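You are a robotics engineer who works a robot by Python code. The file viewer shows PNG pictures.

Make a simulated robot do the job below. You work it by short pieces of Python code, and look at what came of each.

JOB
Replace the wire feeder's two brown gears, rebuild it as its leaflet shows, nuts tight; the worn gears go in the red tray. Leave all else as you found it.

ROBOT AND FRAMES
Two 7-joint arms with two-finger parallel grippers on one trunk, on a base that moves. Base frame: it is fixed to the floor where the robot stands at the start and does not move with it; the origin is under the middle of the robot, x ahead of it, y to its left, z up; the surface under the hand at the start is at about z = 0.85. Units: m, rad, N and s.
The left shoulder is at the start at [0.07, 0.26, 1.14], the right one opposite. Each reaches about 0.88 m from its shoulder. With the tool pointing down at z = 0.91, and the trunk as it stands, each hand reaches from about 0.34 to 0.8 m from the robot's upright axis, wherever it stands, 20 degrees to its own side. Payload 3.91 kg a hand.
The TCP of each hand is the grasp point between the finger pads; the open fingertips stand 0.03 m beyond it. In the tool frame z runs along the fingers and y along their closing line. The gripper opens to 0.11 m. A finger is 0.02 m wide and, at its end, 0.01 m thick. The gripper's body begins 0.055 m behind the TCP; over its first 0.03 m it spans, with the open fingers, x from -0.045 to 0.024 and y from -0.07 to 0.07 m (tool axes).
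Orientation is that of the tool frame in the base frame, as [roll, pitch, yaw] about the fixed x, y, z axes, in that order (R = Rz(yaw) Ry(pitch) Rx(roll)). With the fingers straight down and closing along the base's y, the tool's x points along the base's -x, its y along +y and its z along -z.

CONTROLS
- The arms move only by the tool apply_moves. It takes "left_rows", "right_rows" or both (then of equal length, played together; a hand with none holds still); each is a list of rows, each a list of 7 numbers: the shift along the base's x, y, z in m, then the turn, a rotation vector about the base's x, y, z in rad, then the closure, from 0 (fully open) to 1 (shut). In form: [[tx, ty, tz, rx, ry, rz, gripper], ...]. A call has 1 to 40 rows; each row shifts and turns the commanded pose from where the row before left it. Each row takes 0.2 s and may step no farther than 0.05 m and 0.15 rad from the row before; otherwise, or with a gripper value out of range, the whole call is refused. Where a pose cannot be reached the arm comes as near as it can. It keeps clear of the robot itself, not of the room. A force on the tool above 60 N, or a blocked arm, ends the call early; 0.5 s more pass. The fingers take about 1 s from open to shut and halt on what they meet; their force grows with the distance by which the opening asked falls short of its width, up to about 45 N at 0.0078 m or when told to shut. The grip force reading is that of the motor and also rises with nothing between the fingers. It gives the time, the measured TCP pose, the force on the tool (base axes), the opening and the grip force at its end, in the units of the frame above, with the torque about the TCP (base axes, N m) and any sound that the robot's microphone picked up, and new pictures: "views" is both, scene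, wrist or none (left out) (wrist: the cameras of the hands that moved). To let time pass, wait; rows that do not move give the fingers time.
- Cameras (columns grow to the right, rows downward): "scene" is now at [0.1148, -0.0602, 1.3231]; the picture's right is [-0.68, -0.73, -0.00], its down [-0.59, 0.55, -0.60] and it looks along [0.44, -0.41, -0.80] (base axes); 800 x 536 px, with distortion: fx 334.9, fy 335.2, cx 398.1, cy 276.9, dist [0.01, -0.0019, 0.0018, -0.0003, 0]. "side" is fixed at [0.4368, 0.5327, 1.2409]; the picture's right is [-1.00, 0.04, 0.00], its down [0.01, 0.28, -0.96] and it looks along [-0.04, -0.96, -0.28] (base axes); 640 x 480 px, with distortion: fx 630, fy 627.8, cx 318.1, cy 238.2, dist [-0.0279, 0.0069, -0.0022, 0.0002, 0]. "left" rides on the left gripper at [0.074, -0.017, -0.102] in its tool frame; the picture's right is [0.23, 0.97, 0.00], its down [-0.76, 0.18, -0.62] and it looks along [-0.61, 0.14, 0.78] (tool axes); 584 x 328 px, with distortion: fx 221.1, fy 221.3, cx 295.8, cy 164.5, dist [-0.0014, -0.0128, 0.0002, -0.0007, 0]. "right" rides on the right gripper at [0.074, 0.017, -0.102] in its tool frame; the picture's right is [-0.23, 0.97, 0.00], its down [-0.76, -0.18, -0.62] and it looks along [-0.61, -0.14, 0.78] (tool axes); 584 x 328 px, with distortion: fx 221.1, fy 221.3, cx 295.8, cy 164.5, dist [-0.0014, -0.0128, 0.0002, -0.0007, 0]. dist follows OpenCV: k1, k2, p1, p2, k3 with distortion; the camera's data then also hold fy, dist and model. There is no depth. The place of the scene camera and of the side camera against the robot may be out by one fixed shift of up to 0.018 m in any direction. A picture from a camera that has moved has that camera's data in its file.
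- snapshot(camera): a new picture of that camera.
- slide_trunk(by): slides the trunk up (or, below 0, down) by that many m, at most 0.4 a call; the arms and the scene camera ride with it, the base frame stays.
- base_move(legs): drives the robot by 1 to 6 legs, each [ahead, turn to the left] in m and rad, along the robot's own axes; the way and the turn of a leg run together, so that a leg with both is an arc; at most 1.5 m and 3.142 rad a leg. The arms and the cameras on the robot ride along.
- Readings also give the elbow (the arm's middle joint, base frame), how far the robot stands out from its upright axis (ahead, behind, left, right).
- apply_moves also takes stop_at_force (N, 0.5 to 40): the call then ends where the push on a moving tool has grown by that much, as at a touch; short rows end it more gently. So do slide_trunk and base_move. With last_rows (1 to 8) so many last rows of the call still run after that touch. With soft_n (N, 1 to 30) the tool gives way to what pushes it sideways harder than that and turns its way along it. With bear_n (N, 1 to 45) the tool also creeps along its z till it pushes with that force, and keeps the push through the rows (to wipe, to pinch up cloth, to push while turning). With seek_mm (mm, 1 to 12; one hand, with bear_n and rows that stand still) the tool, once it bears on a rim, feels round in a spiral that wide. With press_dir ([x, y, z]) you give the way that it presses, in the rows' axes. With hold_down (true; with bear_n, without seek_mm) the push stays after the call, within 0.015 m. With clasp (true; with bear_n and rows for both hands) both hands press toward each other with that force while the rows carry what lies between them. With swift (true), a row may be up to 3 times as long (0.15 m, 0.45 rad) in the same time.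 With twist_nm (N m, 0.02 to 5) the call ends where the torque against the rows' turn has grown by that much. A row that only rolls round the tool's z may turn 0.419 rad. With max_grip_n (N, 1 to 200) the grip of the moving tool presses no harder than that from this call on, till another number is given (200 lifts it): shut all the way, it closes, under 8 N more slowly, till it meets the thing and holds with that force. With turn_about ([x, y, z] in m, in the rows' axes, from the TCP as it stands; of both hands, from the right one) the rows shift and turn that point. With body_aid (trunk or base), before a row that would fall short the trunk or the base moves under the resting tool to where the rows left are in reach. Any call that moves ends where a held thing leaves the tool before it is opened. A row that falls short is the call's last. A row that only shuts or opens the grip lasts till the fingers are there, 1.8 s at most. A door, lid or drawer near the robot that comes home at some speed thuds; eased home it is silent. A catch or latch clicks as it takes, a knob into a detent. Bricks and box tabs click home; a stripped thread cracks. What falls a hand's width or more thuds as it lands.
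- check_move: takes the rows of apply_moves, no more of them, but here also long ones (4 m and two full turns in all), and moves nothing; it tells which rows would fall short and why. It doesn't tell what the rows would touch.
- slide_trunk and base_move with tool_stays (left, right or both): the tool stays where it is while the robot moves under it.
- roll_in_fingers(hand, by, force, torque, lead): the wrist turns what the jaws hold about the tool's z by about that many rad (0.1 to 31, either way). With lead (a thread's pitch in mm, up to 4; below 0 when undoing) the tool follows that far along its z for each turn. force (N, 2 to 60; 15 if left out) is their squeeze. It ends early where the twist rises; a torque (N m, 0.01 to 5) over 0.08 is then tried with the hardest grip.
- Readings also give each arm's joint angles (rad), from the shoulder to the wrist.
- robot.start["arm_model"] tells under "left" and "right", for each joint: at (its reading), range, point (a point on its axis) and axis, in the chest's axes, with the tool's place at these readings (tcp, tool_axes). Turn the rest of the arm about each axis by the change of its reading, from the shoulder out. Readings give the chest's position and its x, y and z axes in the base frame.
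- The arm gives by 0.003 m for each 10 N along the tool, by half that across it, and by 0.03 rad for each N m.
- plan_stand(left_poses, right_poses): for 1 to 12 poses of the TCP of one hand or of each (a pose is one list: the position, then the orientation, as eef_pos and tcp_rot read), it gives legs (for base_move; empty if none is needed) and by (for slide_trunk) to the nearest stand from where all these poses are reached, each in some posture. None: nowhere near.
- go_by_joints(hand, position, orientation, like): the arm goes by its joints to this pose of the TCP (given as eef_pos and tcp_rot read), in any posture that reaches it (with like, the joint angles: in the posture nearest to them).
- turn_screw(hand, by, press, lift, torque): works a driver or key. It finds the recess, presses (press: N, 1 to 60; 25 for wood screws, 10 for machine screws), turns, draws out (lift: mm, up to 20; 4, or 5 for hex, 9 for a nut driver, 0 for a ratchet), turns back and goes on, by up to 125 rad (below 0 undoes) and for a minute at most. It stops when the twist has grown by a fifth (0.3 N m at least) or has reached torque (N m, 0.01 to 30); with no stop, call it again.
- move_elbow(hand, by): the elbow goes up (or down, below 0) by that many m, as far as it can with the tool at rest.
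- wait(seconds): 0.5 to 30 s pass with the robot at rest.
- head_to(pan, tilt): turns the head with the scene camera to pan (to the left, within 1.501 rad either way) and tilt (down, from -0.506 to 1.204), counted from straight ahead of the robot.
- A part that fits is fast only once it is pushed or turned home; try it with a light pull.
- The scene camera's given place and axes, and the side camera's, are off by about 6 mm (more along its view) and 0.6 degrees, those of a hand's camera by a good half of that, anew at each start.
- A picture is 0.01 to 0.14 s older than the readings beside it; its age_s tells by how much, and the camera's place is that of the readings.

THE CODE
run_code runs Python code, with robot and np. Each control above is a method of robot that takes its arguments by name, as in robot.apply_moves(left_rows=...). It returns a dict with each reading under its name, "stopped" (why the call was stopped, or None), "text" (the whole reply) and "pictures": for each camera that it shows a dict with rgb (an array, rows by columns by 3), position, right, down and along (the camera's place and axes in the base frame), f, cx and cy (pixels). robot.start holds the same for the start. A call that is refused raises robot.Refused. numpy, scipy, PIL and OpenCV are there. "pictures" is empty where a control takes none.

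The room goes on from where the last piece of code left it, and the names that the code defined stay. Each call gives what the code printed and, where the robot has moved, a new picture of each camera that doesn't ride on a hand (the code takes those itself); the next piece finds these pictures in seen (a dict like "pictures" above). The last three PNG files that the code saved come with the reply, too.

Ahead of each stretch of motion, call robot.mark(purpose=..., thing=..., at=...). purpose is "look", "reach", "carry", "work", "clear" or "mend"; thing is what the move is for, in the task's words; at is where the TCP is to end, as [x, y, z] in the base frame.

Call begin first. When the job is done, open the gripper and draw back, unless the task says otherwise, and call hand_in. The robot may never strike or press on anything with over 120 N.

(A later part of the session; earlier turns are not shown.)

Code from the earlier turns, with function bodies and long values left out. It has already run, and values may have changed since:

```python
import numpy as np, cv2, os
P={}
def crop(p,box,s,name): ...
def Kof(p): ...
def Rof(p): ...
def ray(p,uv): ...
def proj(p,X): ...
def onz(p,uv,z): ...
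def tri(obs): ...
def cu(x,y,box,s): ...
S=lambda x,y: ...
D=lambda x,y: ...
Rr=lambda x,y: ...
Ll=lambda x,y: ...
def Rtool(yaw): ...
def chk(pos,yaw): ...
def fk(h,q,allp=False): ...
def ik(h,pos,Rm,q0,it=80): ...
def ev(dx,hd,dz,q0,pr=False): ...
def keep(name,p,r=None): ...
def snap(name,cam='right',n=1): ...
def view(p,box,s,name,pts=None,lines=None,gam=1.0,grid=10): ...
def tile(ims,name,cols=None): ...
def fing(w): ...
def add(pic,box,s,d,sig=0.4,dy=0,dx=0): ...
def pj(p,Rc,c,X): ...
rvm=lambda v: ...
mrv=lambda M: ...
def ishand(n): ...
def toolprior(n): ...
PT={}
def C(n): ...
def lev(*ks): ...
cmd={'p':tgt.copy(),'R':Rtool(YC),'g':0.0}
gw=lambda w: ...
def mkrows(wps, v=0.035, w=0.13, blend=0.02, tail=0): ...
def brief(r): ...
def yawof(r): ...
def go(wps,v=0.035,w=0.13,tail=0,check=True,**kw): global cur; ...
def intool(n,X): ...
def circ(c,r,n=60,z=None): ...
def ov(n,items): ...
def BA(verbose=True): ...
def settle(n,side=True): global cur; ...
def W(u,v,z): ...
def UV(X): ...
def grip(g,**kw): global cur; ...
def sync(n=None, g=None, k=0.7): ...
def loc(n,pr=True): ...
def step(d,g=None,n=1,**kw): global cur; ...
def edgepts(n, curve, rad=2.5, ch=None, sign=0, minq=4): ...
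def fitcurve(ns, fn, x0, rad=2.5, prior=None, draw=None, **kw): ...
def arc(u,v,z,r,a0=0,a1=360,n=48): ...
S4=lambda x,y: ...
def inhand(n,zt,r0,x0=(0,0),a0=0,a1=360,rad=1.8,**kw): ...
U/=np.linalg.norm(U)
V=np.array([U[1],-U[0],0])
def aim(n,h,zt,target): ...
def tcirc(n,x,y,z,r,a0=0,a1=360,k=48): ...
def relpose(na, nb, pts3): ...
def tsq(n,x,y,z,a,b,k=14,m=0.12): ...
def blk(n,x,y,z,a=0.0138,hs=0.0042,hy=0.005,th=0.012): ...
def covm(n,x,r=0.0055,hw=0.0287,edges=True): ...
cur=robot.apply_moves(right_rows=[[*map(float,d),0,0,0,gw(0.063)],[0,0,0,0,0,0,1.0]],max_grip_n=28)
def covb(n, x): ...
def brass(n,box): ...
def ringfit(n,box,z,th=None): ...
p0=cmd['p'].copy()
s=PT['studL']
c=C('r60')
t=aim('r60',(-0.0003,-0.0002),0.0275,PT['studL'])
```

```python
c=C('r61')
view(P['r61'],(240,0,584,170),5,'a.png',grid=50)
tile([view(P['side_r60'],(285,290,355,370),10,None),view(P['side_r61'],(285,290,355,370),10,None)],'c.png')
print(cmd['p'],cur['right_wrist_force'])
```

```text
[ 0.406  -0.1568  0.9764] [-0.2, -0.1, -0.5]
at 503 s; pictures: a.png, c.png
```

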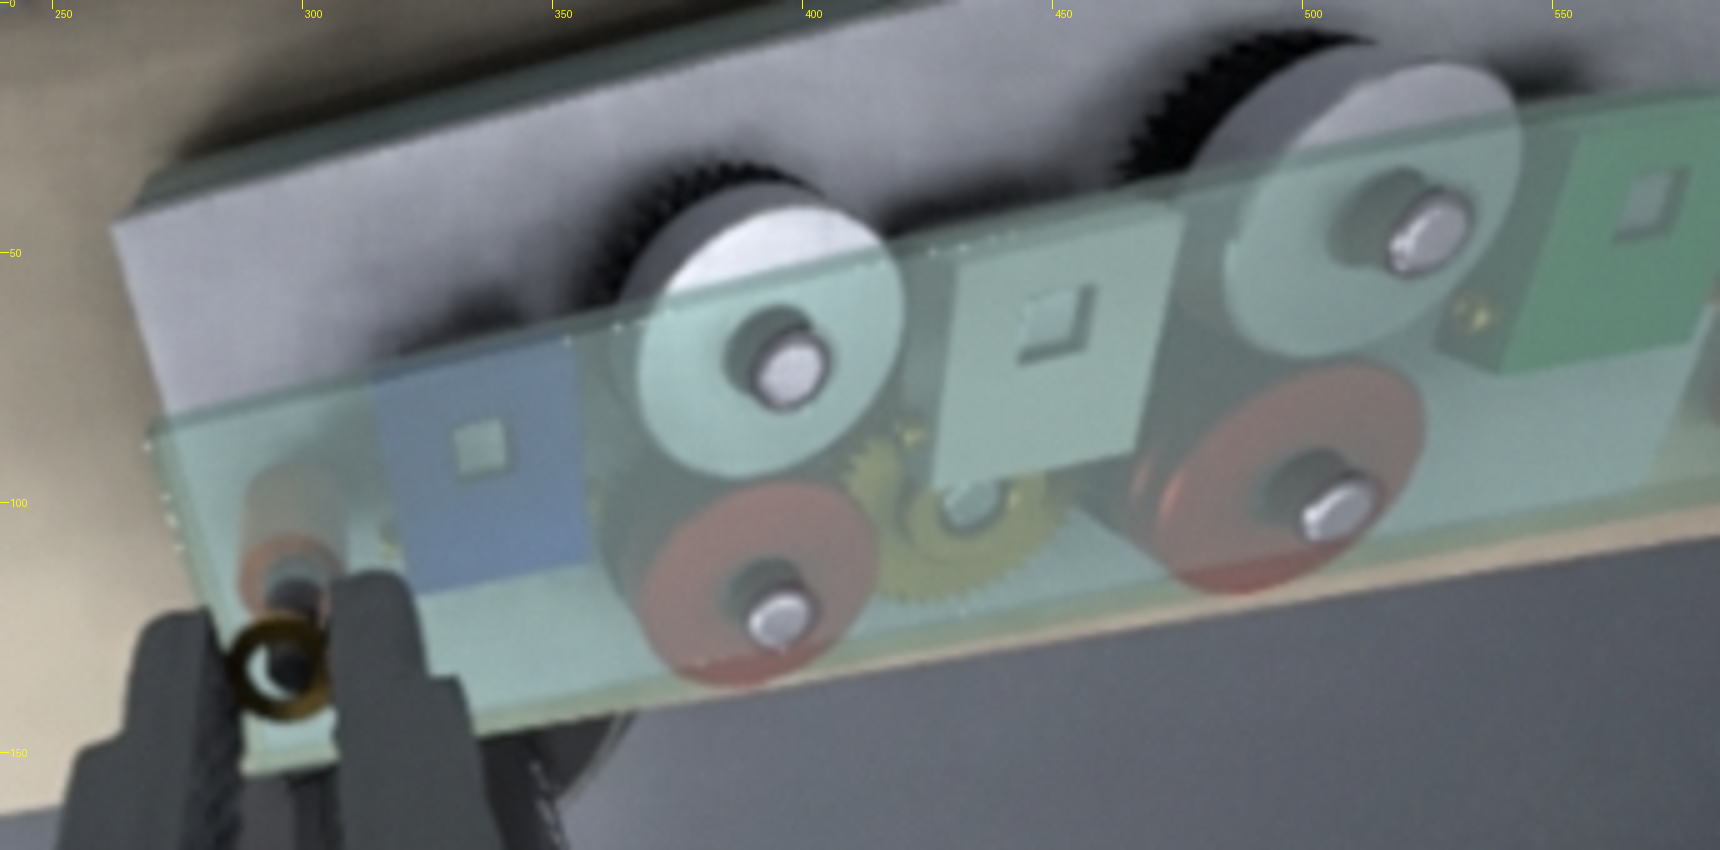

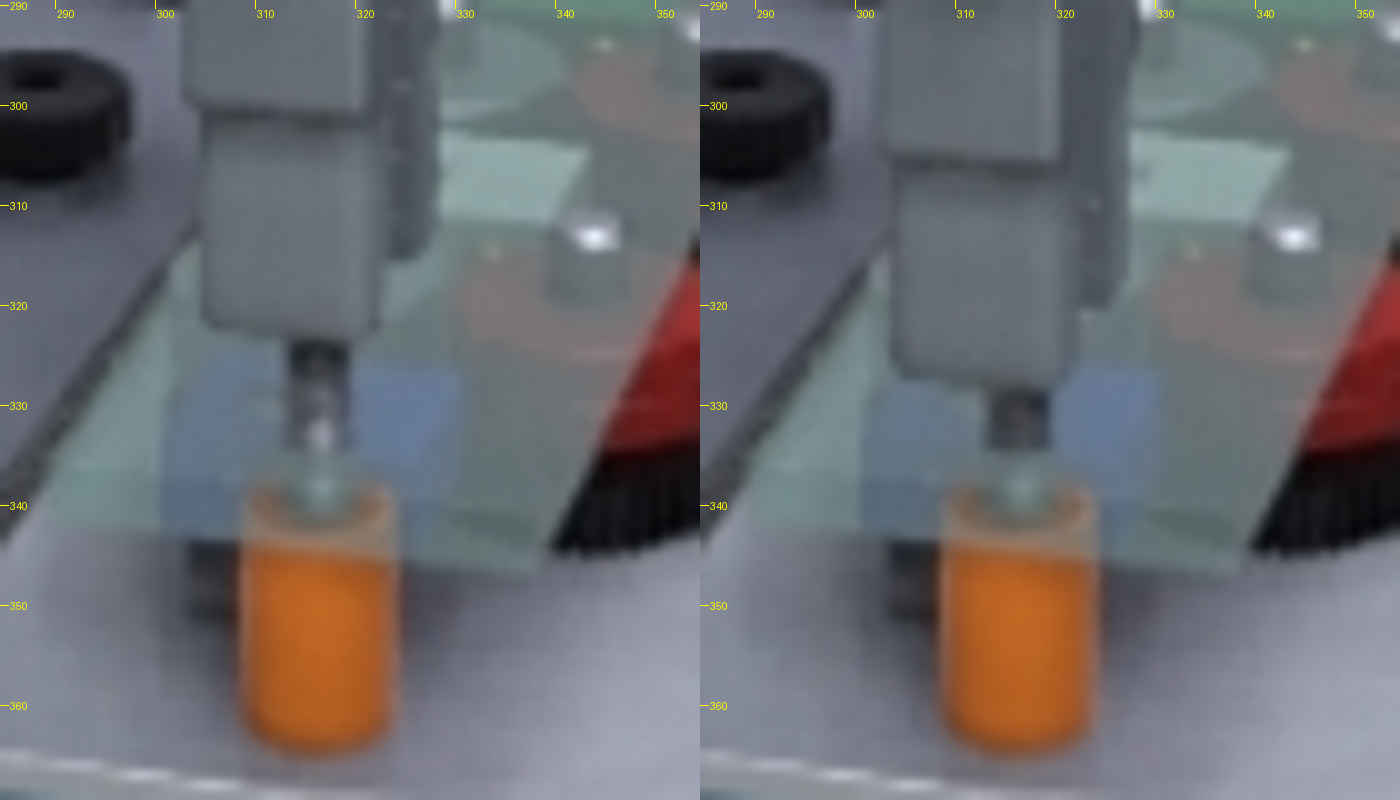

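```python
add('r61',(240,0),5,{'BL':(790,369),'FL':(780,621),'BR':(1431,232),'FR':(1338,511),'cBL':(107,226),'vBL':(142,432)},sig=0.5)
add('r61',(250,80),10,{'studL':(485,541)},sig=0.4)
loc('r61')
print('stud in tool',intool('r61',PT['studL'])*1e3)
t=aim('r61',(-0.0003,-0.0002),0.0275,PT['studL'])
robot.mark(purpose='carry',thing='washer',at=[float(t[0]),float(t[1]),0.9625])
go([([t[0],t[1],t[2]+0.0002],None,None)],v=0.002)
settle('r62')
view(P['r62'],(270,100,330,155),16,'b.png',pts=[proj(C('r62'),PT['studL'])]);print(C('r62')['tt'])
```

```text
r61 d [-0.9 -0.6 -0.  -0.1  0.  -0.1] res {'BL': [0.2, 0.3], 'FL': [-0.2, -0.7], 'BR': [-0.1, 0.4], 'FR': [0.2, -0.4], 'cBL': [0.3, -0.4], 'vBL': [0.3, 0.8], 'studL': [-0.1, 0.0]} tt [ 0.4064 -0.1563  0.9764] cmd [ 0.406  -0.1568  0.9764]
stud in tool [-0.5339  0.928  26.4764]
correction mm [-0.5398 -1.0218  0.    ]
t 503.9 stop None p [0.4047, -0.1585, 0.9765] yaw 163.7 tilt [-0.002  0.005] F [-0.4, -0.8, -0.1] T [0.01, 0.0, 0.04] w 0.0142 gf 12.2 q [1.545, 0.386, -1.962, 2.093, -1.225, -0.215, 0.386]
  > right joints allow a turn about the tool's z of: [2.618, -3.316]
[ 0.4056 -0.1578  0.9768]
at 504 s; pictures: scene, side, b.png
```

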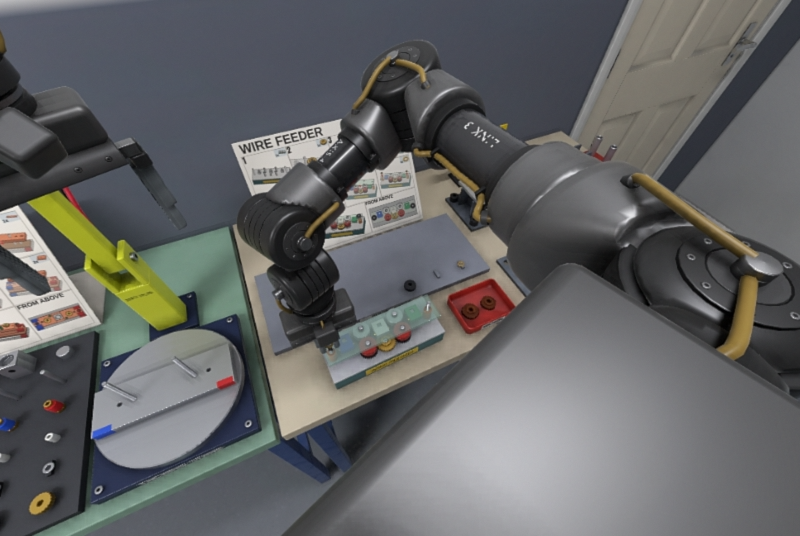

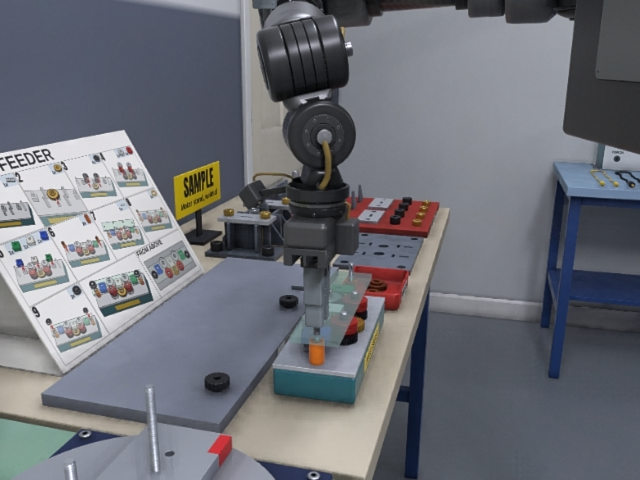

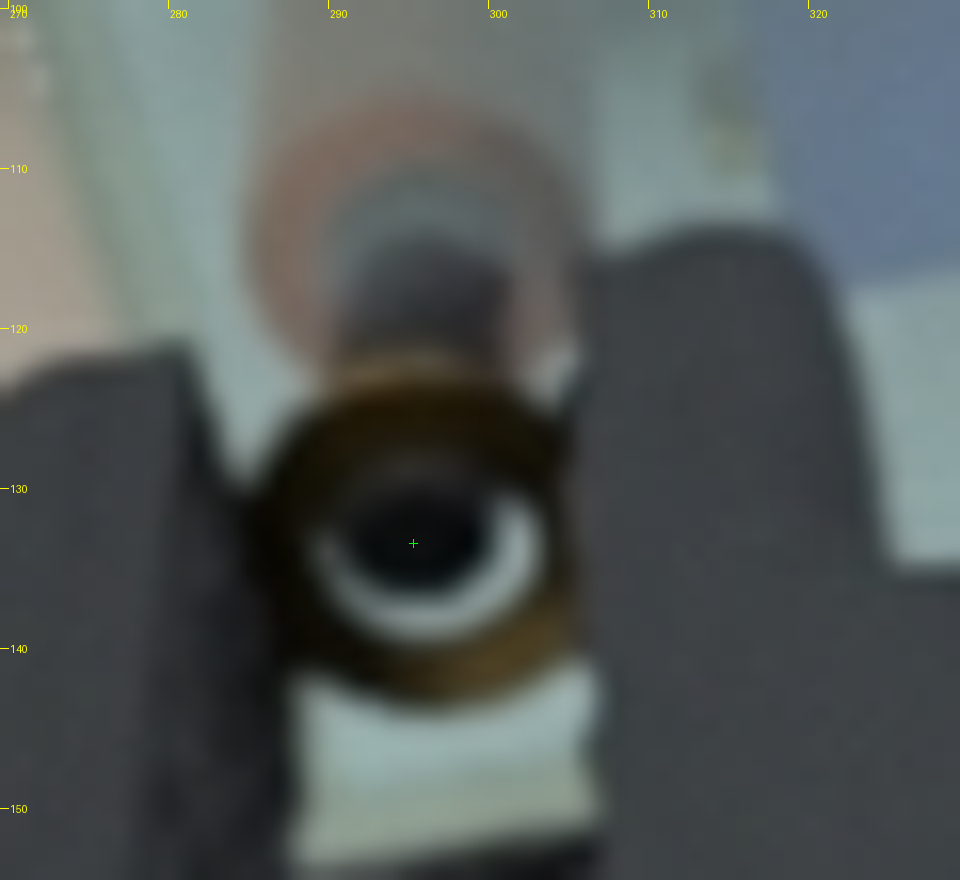

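```python
p=cmd['p'].copy()
robot.mark(purpose='carry',thing='washer',at=[float(p[0]),float(p[1]),0.9625])
go([([p[0],p[1],0.9625],None,None)],v=0.003,stop_at_force=4)
settle('r63')
view(P['r63'],(260,95,340,175),12,'b.png',pts=[proj(C('r63'),PT['studL'])]);print(C('r63')['tt'],cur['right_wrist_force'])
```

```text
t 506.2 stop None p [0.4047, -0.158, 0.9625] yaw 163.7 tilt [-0.002  0.005] F [0.0, 0.9, 1.0] T [-0.02, 0.0, -0.02] w 0.0142 gf 11.7 q [1.511, 0.382, -1.972, 2.063, -1.213, -0.243, 0.361]
  > right joints allow a turn about the tool's z of: [2.618, -3.316]
[ 0.405  -0.1577  0.9624] [-0.1, -0.1, -0.4]
at 507 s; pictures: scene, side, b.png
```

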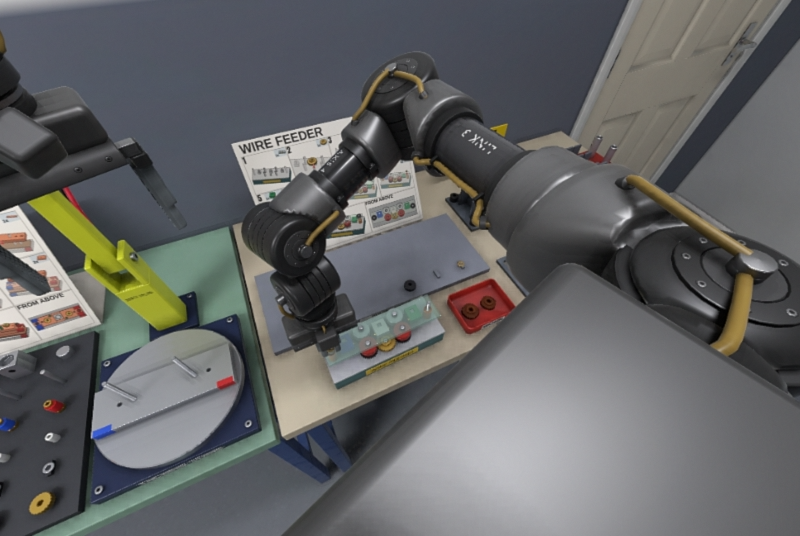

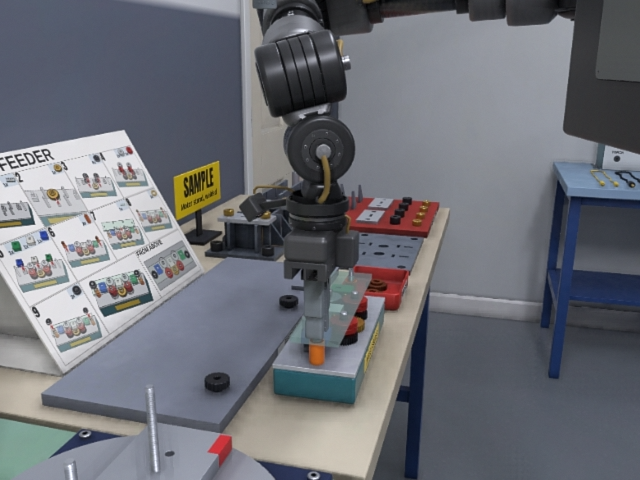

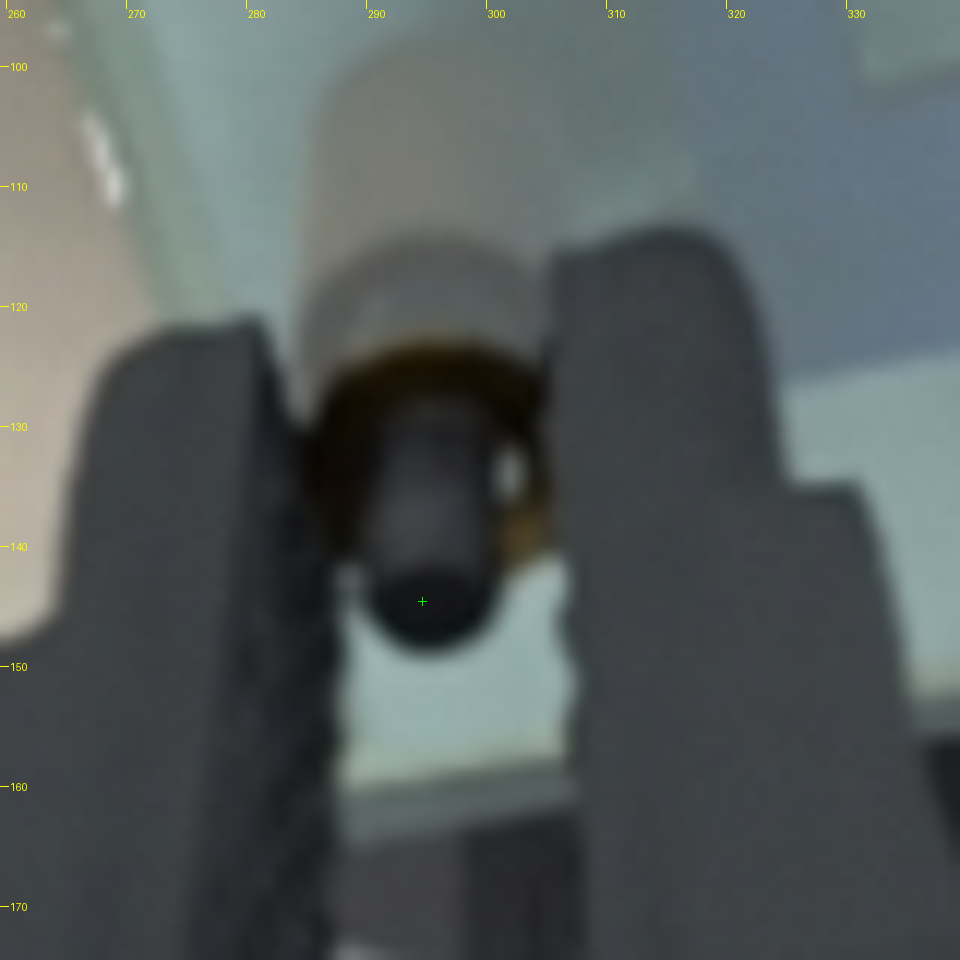

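```python
p0=cmd['p'].copy()
robot.mark(purpose='clear',thing='washer',at=[float(p0[0]),float(p0[1]),0.995])
grip(gw(0.028))
snap('r64a')
wr=np.array([0.4013,-0.5462,0.912])
robot.mark(purpose='reach',thing='washer',at=[float(wr[0]),float(wr[1]),0.901])
go([([p0[0],p0[1],0.992],None,None),([p0[0]+0.003,p0[1]-0.04,1.003],None,None),([wr[0],wr[1]+0.10,0.99],None,None),([wr[0],wr[1],0.94],None,None),(wr,None,None)],v=0.033)
settle('r64');c=C('r64')
tile([view(P['r64a'],(260,95,340,175),9,None),view(P['r64'],(260,85,340,165),9,None),view(P['side_r64'],(285,290,365,370),9,None)],'b.png')
a=ringfit('r64',(276,106,312,142),0.8738);print(c['tt'],cmd['p'])
```

```text
t 507.5 stop None p [0.4049, -0.158, 0.9625] yaw 163.7 tilt [-0.002  0.005] F [-0.7, -0.1, -0.2] T [-0.02, 0.0, 0.01] w 0.0284 gf 0.1 q [1.511, 0.382, -1.972, 2.063, -1.213, -0.243, 0.36]
  > right joints allow a turn about the tool's z of: [2.618, -3.316]
t 511.2 stop None p [0.3981, -0.5467, 0.9105] yaw 163.7 tilt [0.002 0.002] F [0.2, -0.4, 0.3] T [-0.01, 0.0, 0.0] w 0.0285 gf 0.1 q [1.506, 1.229, -2.135, 1.656, -0.948, -0.072, -0.876]
  > right joints allow a turn about the tool's z of: [3.84, -2.094]
[ 0.4007 -0.5463  0.008 ] rms mm 0.143213917276867 px [295.5036 123.6925]
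[ 0.4009 -0.5456  0.0037] rms mm 0.18761360328432689 px [294.3846 124.3164]
[ 0.3992 -0.5464  0.9107] [ 0.4013 -0.5462  0.912 ]
at 512 s; pictures: scene, side
```

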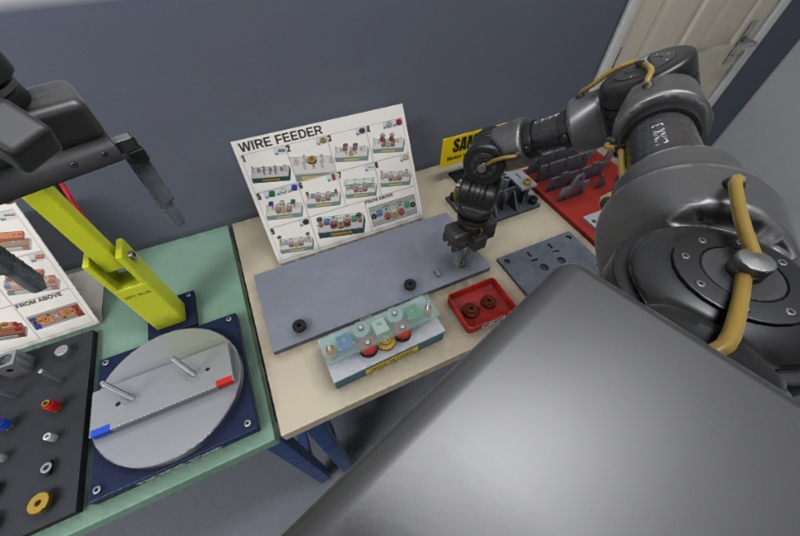

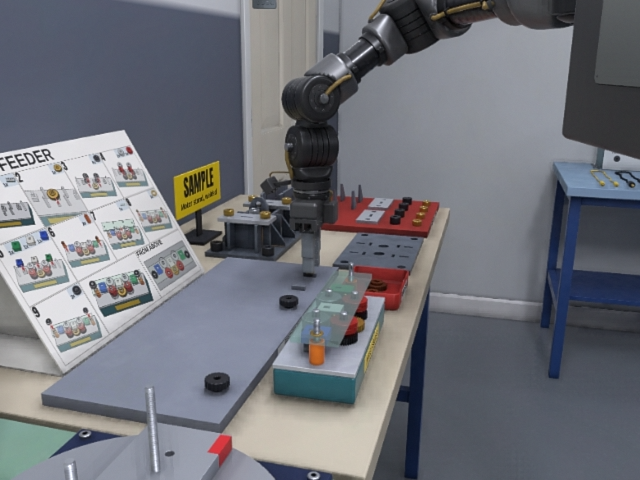

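```python
t=aim('r64',(0,0),0.037,[0.4007,-0.5463,0.874])
robot.mark(purpose='reach',thing='washer',at=[float(t[0]),float(t[1]),0.901])
go([([t[0],t[1],0.907],None,None),([t[0],t[1],0.9012],None,None)],v=0.005,stop_at_force=4)
grip(1.0,max_grip_n=12)
settle('r65')
tile([view(P['r64a'],(260,95,340,175),7,None),view(P['r65'],(260,95,340,175),7,None,pts=[(296.1,133.4)]),view(P['side_r65'],(285,290,365,370),7,None)],'a.png')
print(C('r65')['tt'])
```

```text
correction mm [1.4516 0.0938 0.    ]
t 512.9 stop None p [0.4026, -0.5478, 0.9026] yaw 163.8 tilt [-0.001 -0.   ] F [-0.2, -0.1, 0.8] T [-0.02, -0.01, 0.03] w 0.0285 gf 0.1 q [1.482, 1.213, -2.136, 1.632, -0.923, -0.068, -0.881]
  > right joints allow a turn about the tool's z of: [3.84, -2.094]
t 514.4 stop None p [0.4021, -0.5479, 0.9021] yaw 163.8 tilt [-0.001  0.002] F [0.6, 0.0, -0.4] T [0.01, -0.03, 0.0] w 0.0144 gf 12.5 q [1.48, 1.213, -2.135, 1.632, -0.923, -0.066, -0.883]
  > right joints allow a turn about the tool's z of: [3.84, -2.094]
[ 0.4019 -0.5473  0.9024]
at 515 s; pictures: scene, side, a.png
```

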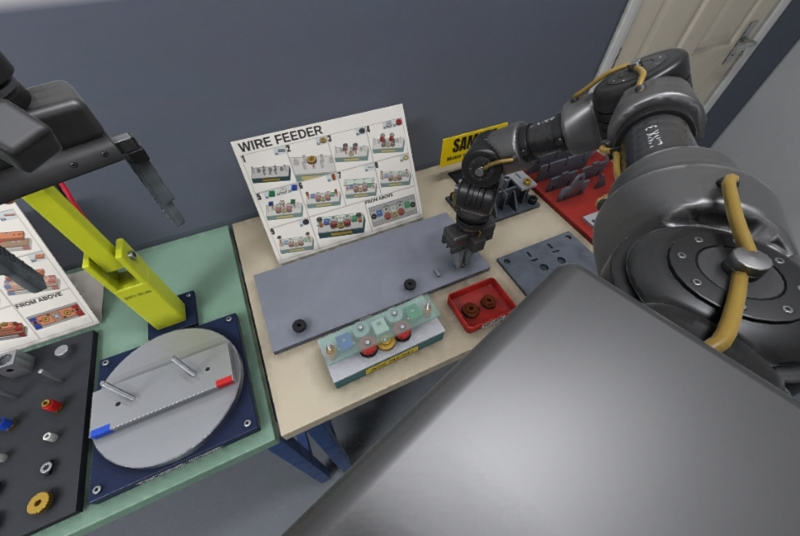

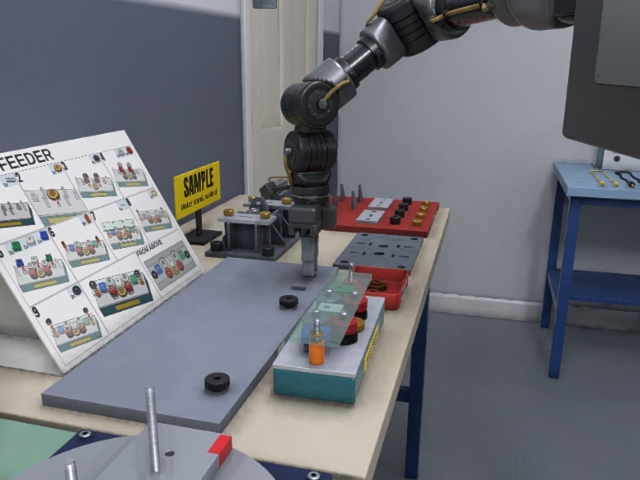

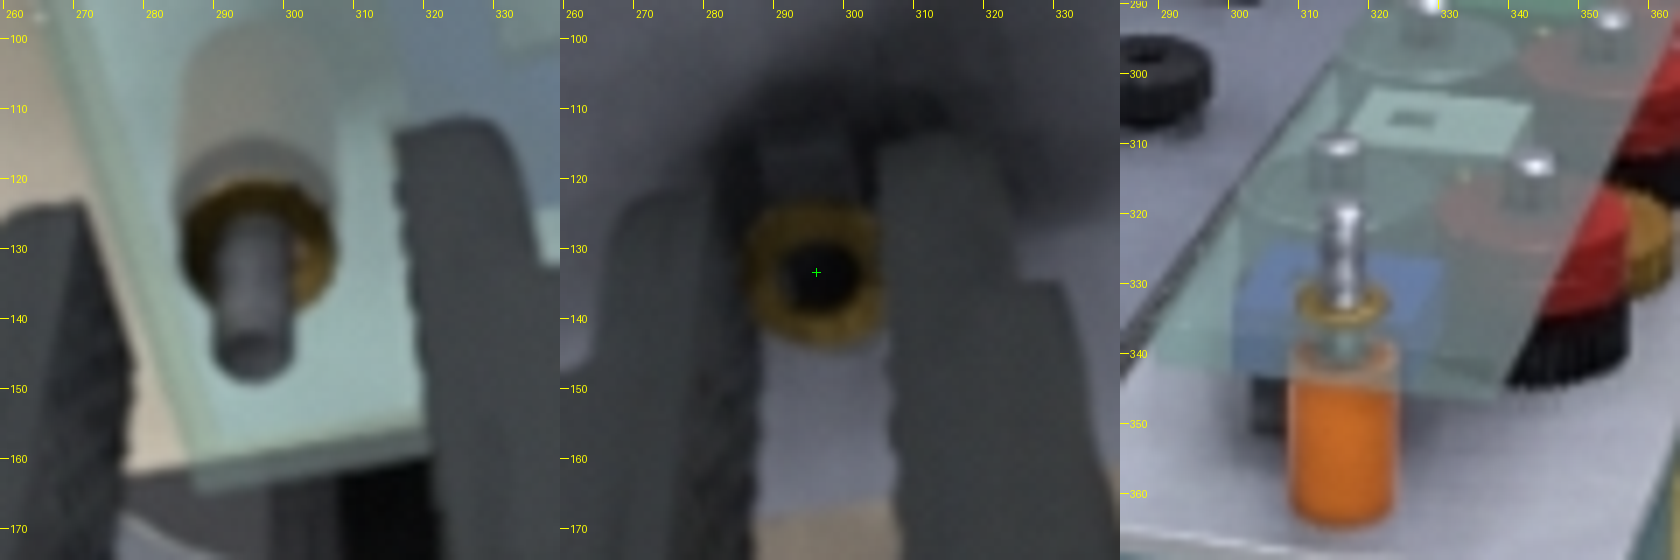

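```python
c=C('r65');hw=intool('r65',onz(c,(296.4,134.0),0.8738));print(hw)
cmd['p']=c['tt'].copy();p0=cmd['p'].copy();s=PT['studR']-cmd['R'].as_matrix()@[hw[0],hw[1],0]
robot.mark(purpose='carry',thing='washer',at=[float(s[0]),float(s[1]),0.9625])
go([([p0[0],p0[1],0.925],None,None),([p0[0]-0.012,p0[1]+0.045,0.985],None,None),([s[0]+0.008,s[1]-0.03,1.0],None,None),([s[0],s[1],0.998],None,None),([s[0],s[1],0.9825],None,None)],v=0.025)
settle('r66');c=C('r66')
view(P['r66'],(0,0,350,220),5,'a.png',grid=50,pts=[proj(c,PT[k]) for k in ['studR','BR','FR','BL','FL','cBR','vBR','vFR','gP','post']])
view(P['r66'],(250,80,350,160),12,'b.png',pts=[proj(c,PT['studR'])])
print(c['tt'],c['Rt'][:,2],intool('r66',PT['studR']))
```

```text
[-0.0018 -0.0004  0.0286]
t 518.0 stop None p [0.3487, -0.3651, 0.9825] yaw 163.8 tilt [-0.002  0.   ] F [0.0, 0.3, 0.3] T [0.01, -0.02, 0.02] w 0.0143 gf 12.3 q [1.618, 1.04, -2.075, 2.307, -1.197, -0.286, -0.082]
  > right joints allow a turn about the tool's z of: [2.967, -2.793]
[ 0.3477 -0.365   0.9821] [-0.0003  0.0021 -1.    ] [-0.0015  0.      0.0322]
at 518 s; pictures: scene, side, a.png, b.png
```

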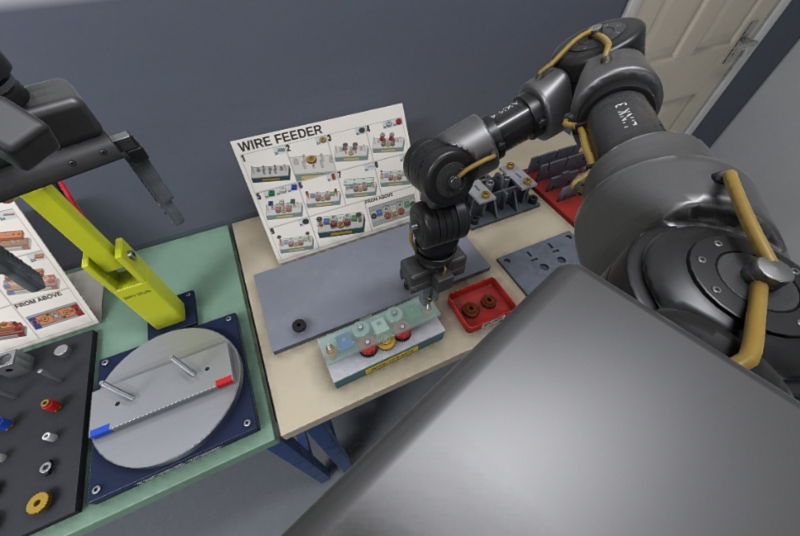

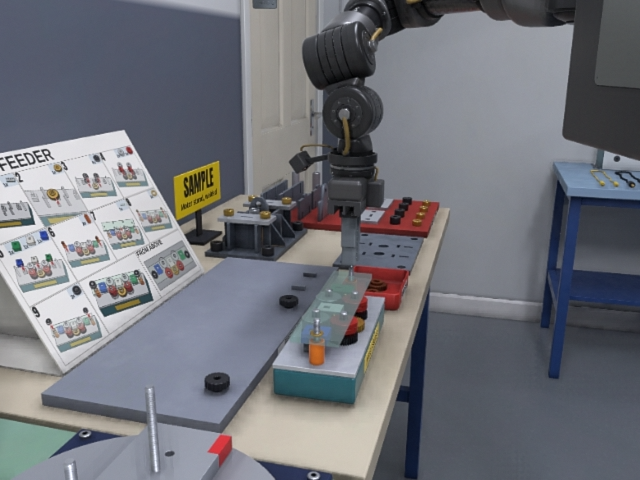

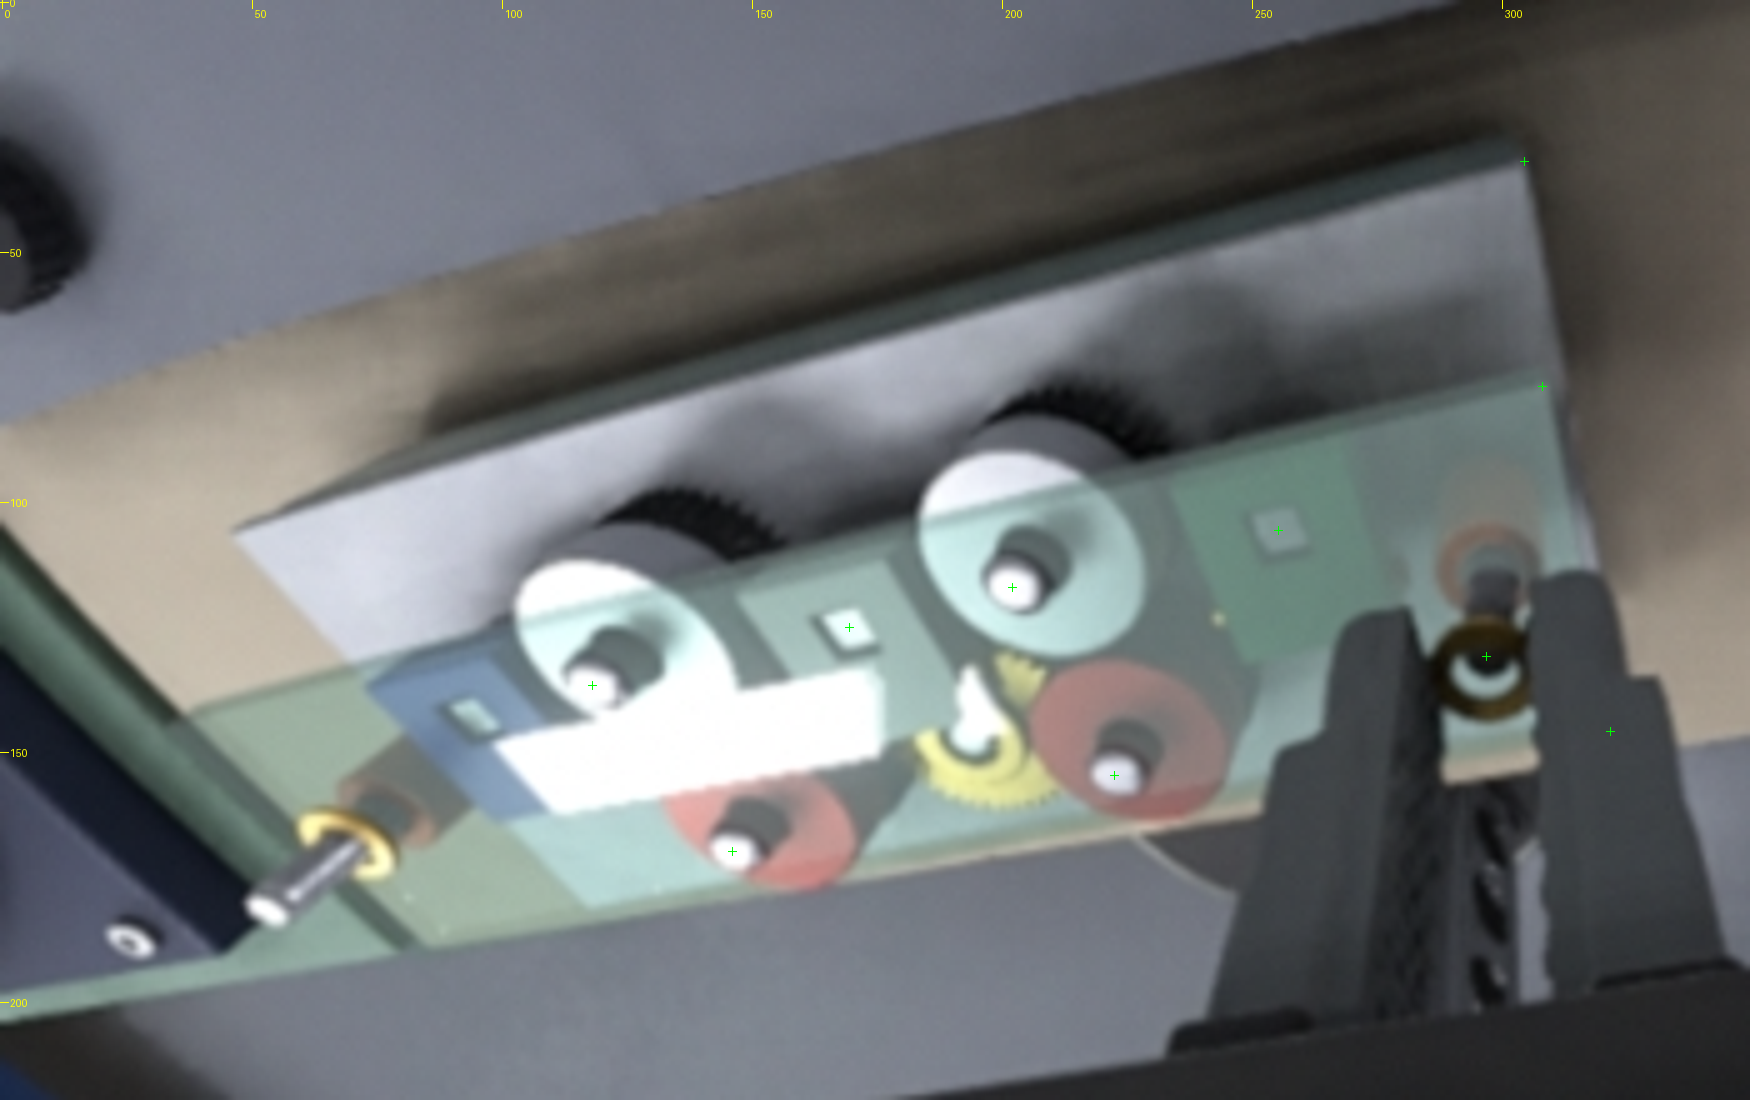

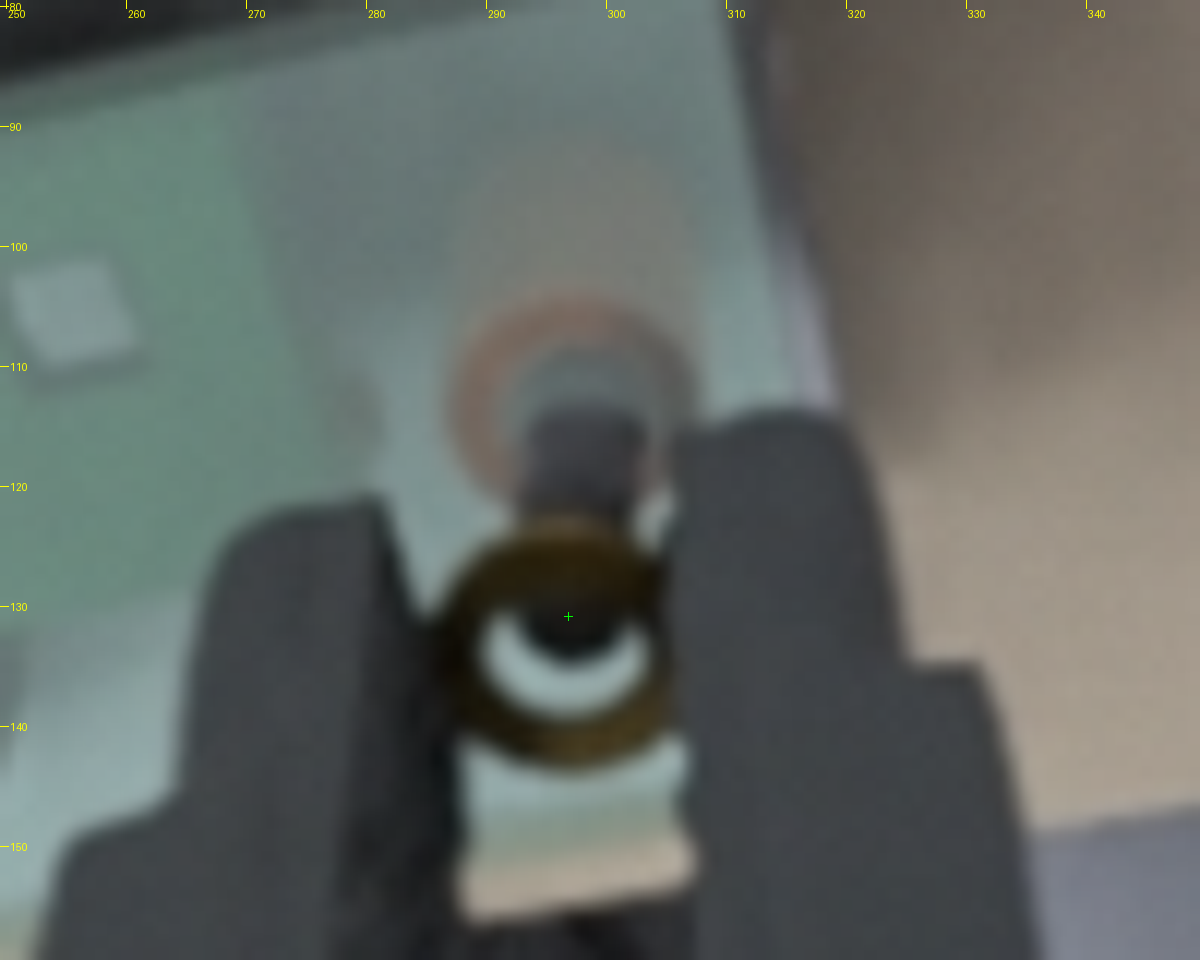

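```python
add('r66',(0,0),5,{'BR':(1012,587),'FR':(1116,775),'BL':(591,686),'FL':(733,852),'cBR':(1524,163),'gP':(1279,530),'post':(849,627),'studL':(267,910),'cBL':(232,532)},sig=0.5)
add('r66',(250,80),12,{'studR':(573,610)},sig=0.4)
loc('r66')
print('stud in tool',intool('r66',PT['studR'])*1e3)
t=aim('r66',hw[:2],0.029,PT['studR'])
assert np.linalg.norm((t-C('r66')['tt'])[:2])<0.0012
robot.mark(purpose='carry',thing='washer',at=[float(t[0]),float(t[1]),0.9625])
go([([t[0],t[1],0.981],None,None),([t[0],t[1],0.9635],None,None)],v=0.003,stop_at_force=3.5)
settle('r67')
view(P['r67'],(250,85,350,175),10,'b.png',pts=[proj(C('r67'),PT['studR'])]);print(C('r67')['tt'])
```

```text
r66 d [-0.1  0.1  0.  -0.  -0.2  0.1] res {'BR': [0.2, 0.0], 'FR': [-0.2, -0.1], 'BL': [0.3, -0.2], 'FL': [-0.1, -0.3], 'cBR': [0.3, -0.4], 'gP': [-0.1, -0.0], 'post': [0.1, 0.1], 'studL': [0.3, -0.1], 'cBL': [-0.9, 0.9], 'studR': [-0.3, 0.4]} tt [ 0.3477 -0.3648  0.9821] cmd [ 0.3479 -0.3654  0.9825]
stud in tool [-1.4249  0.0902 32.1831]
correction mm [ 0.2379 -0.57    0.    ]
t 519.9 stop stopped in row 4 (right hand): the force on the tool changed by as much as was asked; the commanded pose now lies on the row's line, as far along as the tool got p [0.3489, -0.3662, 0.9782] yaw 163.8 tilt [-0.002  0.   ] F [-0.6, 0.3, -0.4] T [0.02, 0.0, -0.01] w 0.0143 gf 12.4 q [1.606, 1.042, -2.075, 2.297, -1.19, -0.291, -0.094]
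  > right joints allow a turn about the tool's z of: [2.967, -2.793]
  > stopped in row 4 (right hand): the force on the tool changed by as much as was asked; the commanded pose now lies on the row's line, as far along as the tool got
[ 0.349  -0.3655  0.9774]
at 520 s; pictures: scene, side, b.png
```

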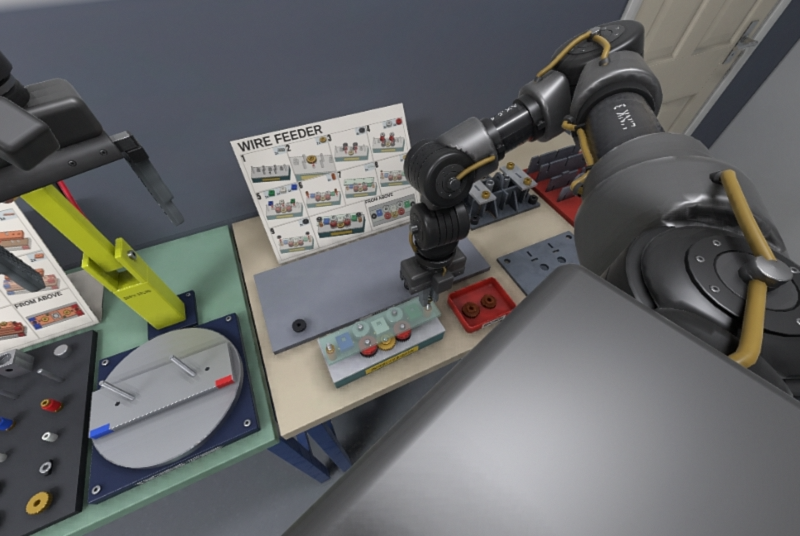

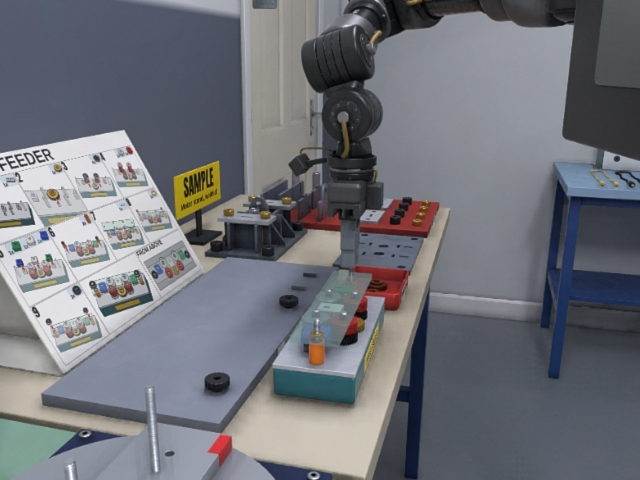

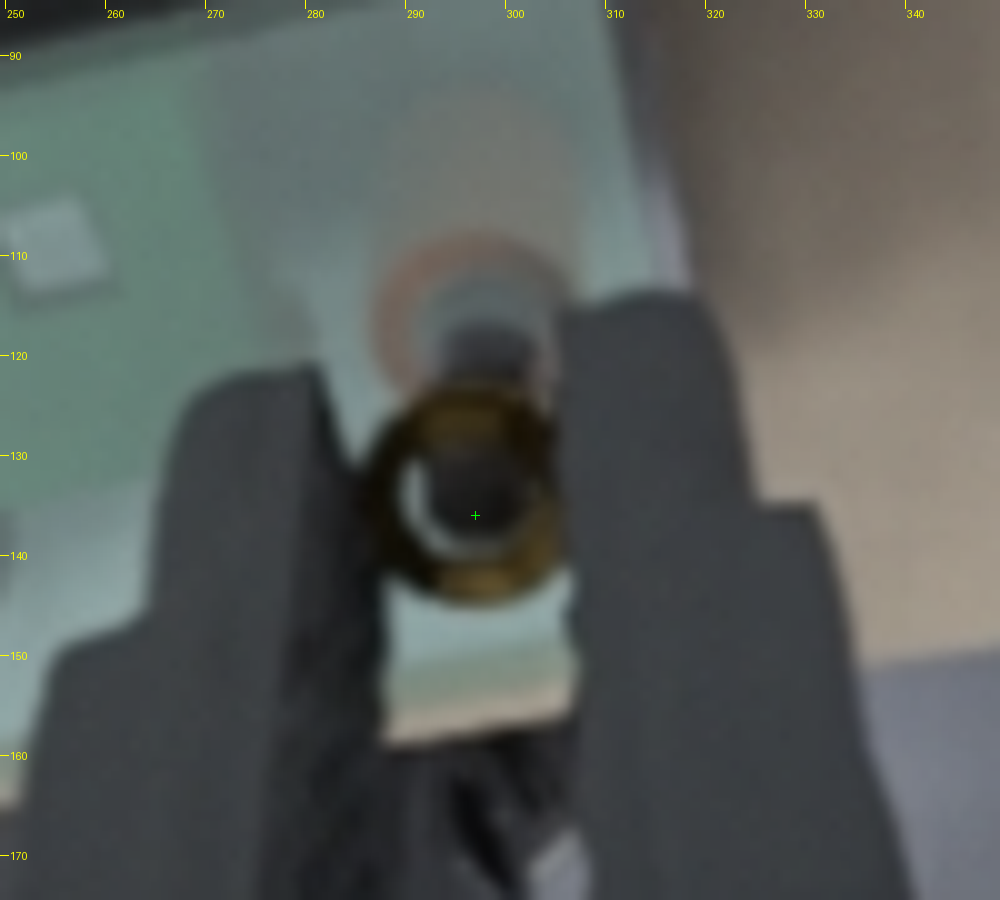

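```python
cmd['p']=np.array([0.3486,-0.3654,0.9778]);p=cmd['p']-0.0004*U-0.0004*V
robot.mark(purpose='carry',thing='washer',at=[float(p[0]),float(p[1]),0.963])
go([([p[0],p[1],0.9768],None,None),([p[0],p[1],0.9630],None,None)],v=0.002,stop_at_force=4)
settle('r68')
tile([view(P[n],(270,105,330,160),10,None) for n in ['r66','r67','r68']],'b.png');print(C('r68')['tt'],cur['right_wrist_force'])
```

```text
t 522.5 stop None p [0.3469, -0.3652, 0.9633] yaw 163.9 tilt [-0.004  0.004] F [-1.3, 0.9, -0.7] T [0.02, 0.06, -0.01] w 0.0143 gf 12.0 q [1.564, 1.035, -2.079, 2.269, -1.162, -0.321, -0.122]
  > right joints allow a turn about the tool's z of: [2.967, -2.793]
[ 0.347  -0.3651  0.9637] [-3.2, 1.3, 0.3]
at 523 s; pictures: scene, side, b.png
```

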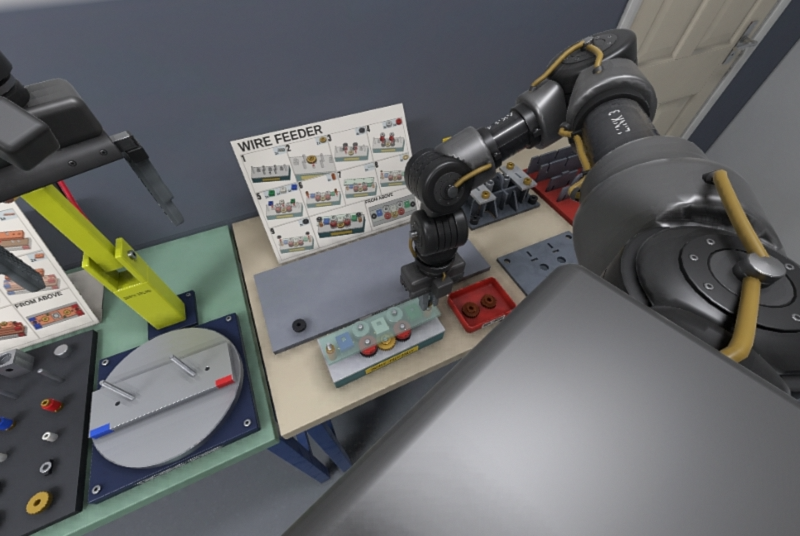

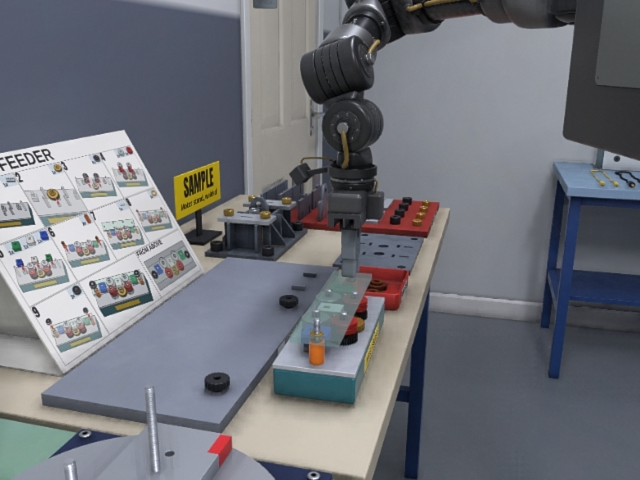

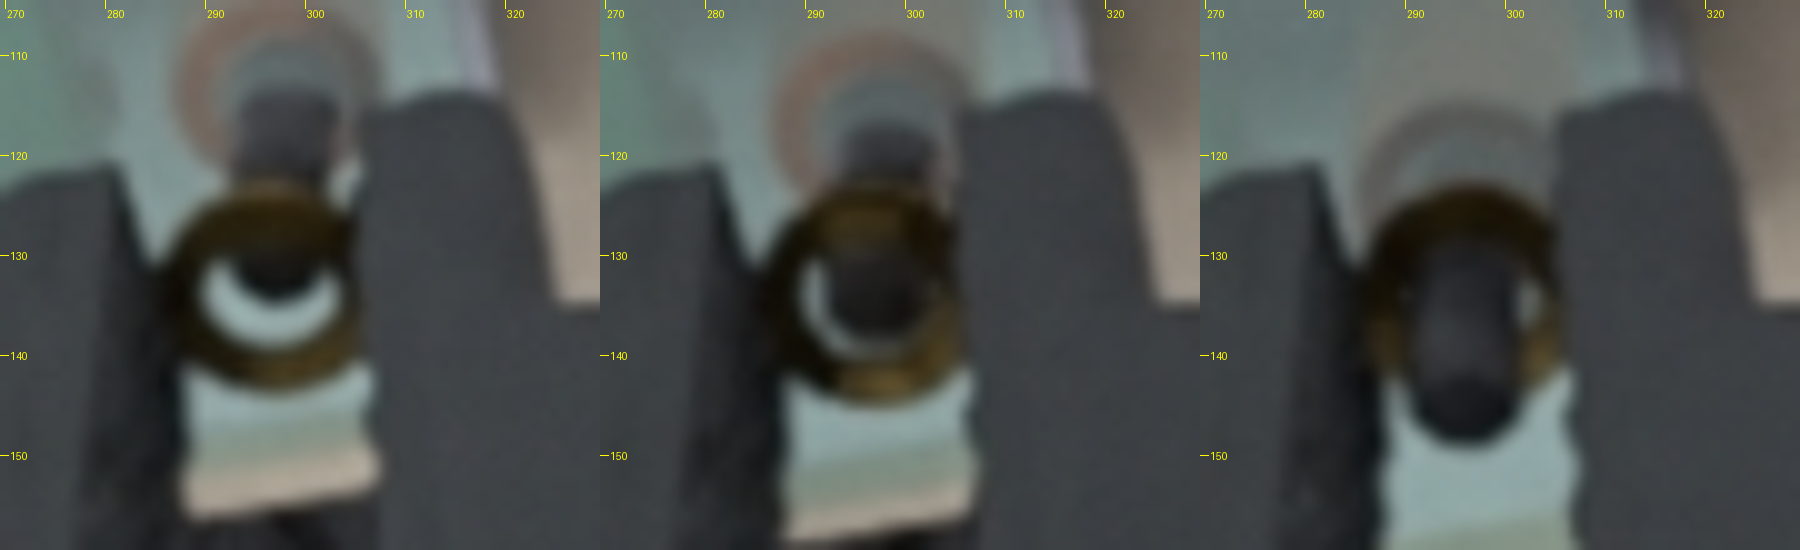

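```python
p0=cmd['p'].copy()
robot.mark(purpose='clear',thing='washer',at=[float(p0[0]),float(p0[1]),0.992])
grip(gw(0.028))
snap('r69a')
c58=C('r58');print('nut from r58',onz(c58,(196.5,155.5),0.880))
n=np.array([0.4396,-0.4031,0.916])
robot.mark(purpose='reach',thing='nut',at=[float(n[0]),float(n[1]),0.8985])
go([([p0[0],p0[1],0.990],None,None),([p0[0]+0.03,p0[1]-0.012,0.997],None,gw(0.034)),([n[0]-0.008,n[1]+0.003,0.97],None,gw(0.043)),([n[0],n[1],0.945],None,None),(n,None,None)],v=0.025)
settle('r69');c=C('r69')
tile([view(P['r69a'],(260,95,340,175),7,None),view(P['r69'],(255,85,335,165),7,None),view(P['side_r69'],(310,245,390,325),7,None)],'a.png')
view(P['r7'],(240,85,350,175),8,'b.png');view(P['r11'],(240,85,350,175),8,'c.png')
print(c['tt'],cmd['p'])
```

```text
t 523.8 stop None p [0.3489, -0.3652, 0.9626] yaw 163.9 tilt [-0.004  0.006] F [-0.1, 0.0, 0.3] T [-0.01, 0.0, 0.05] w 0.0285 gf 0.0 q [1.562, 1.035, -2.077, 2.267, -1.162, -0.319, -0.122]
  > right joints allow a turn about the tool's z of: [2.967, -2.793]
nut from r58 [ 0.4394 -0.4034  0.88  ]
t 526.0 stop None p [0.4392, -0.4038, 0.9158] yaw 163.8 tilt [0.002 0.002] F [-0.6, 0.6, 0.0] T [-0.03, 0.0, -0.02] w 0.0434 gf 0.1 q [1.475, 0.96, -2.051, 1.82, -1.033, -0.185, -0.466]
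  > right joints allow a turn about the tool's z of: [3.491, -2.618]
[ 0.4394 -0.4033  0.916 ] [ 0.4396 -0.4031  0.916 ]
at 527 s; pictures: scene, side, a.png, b.png, c.png
```

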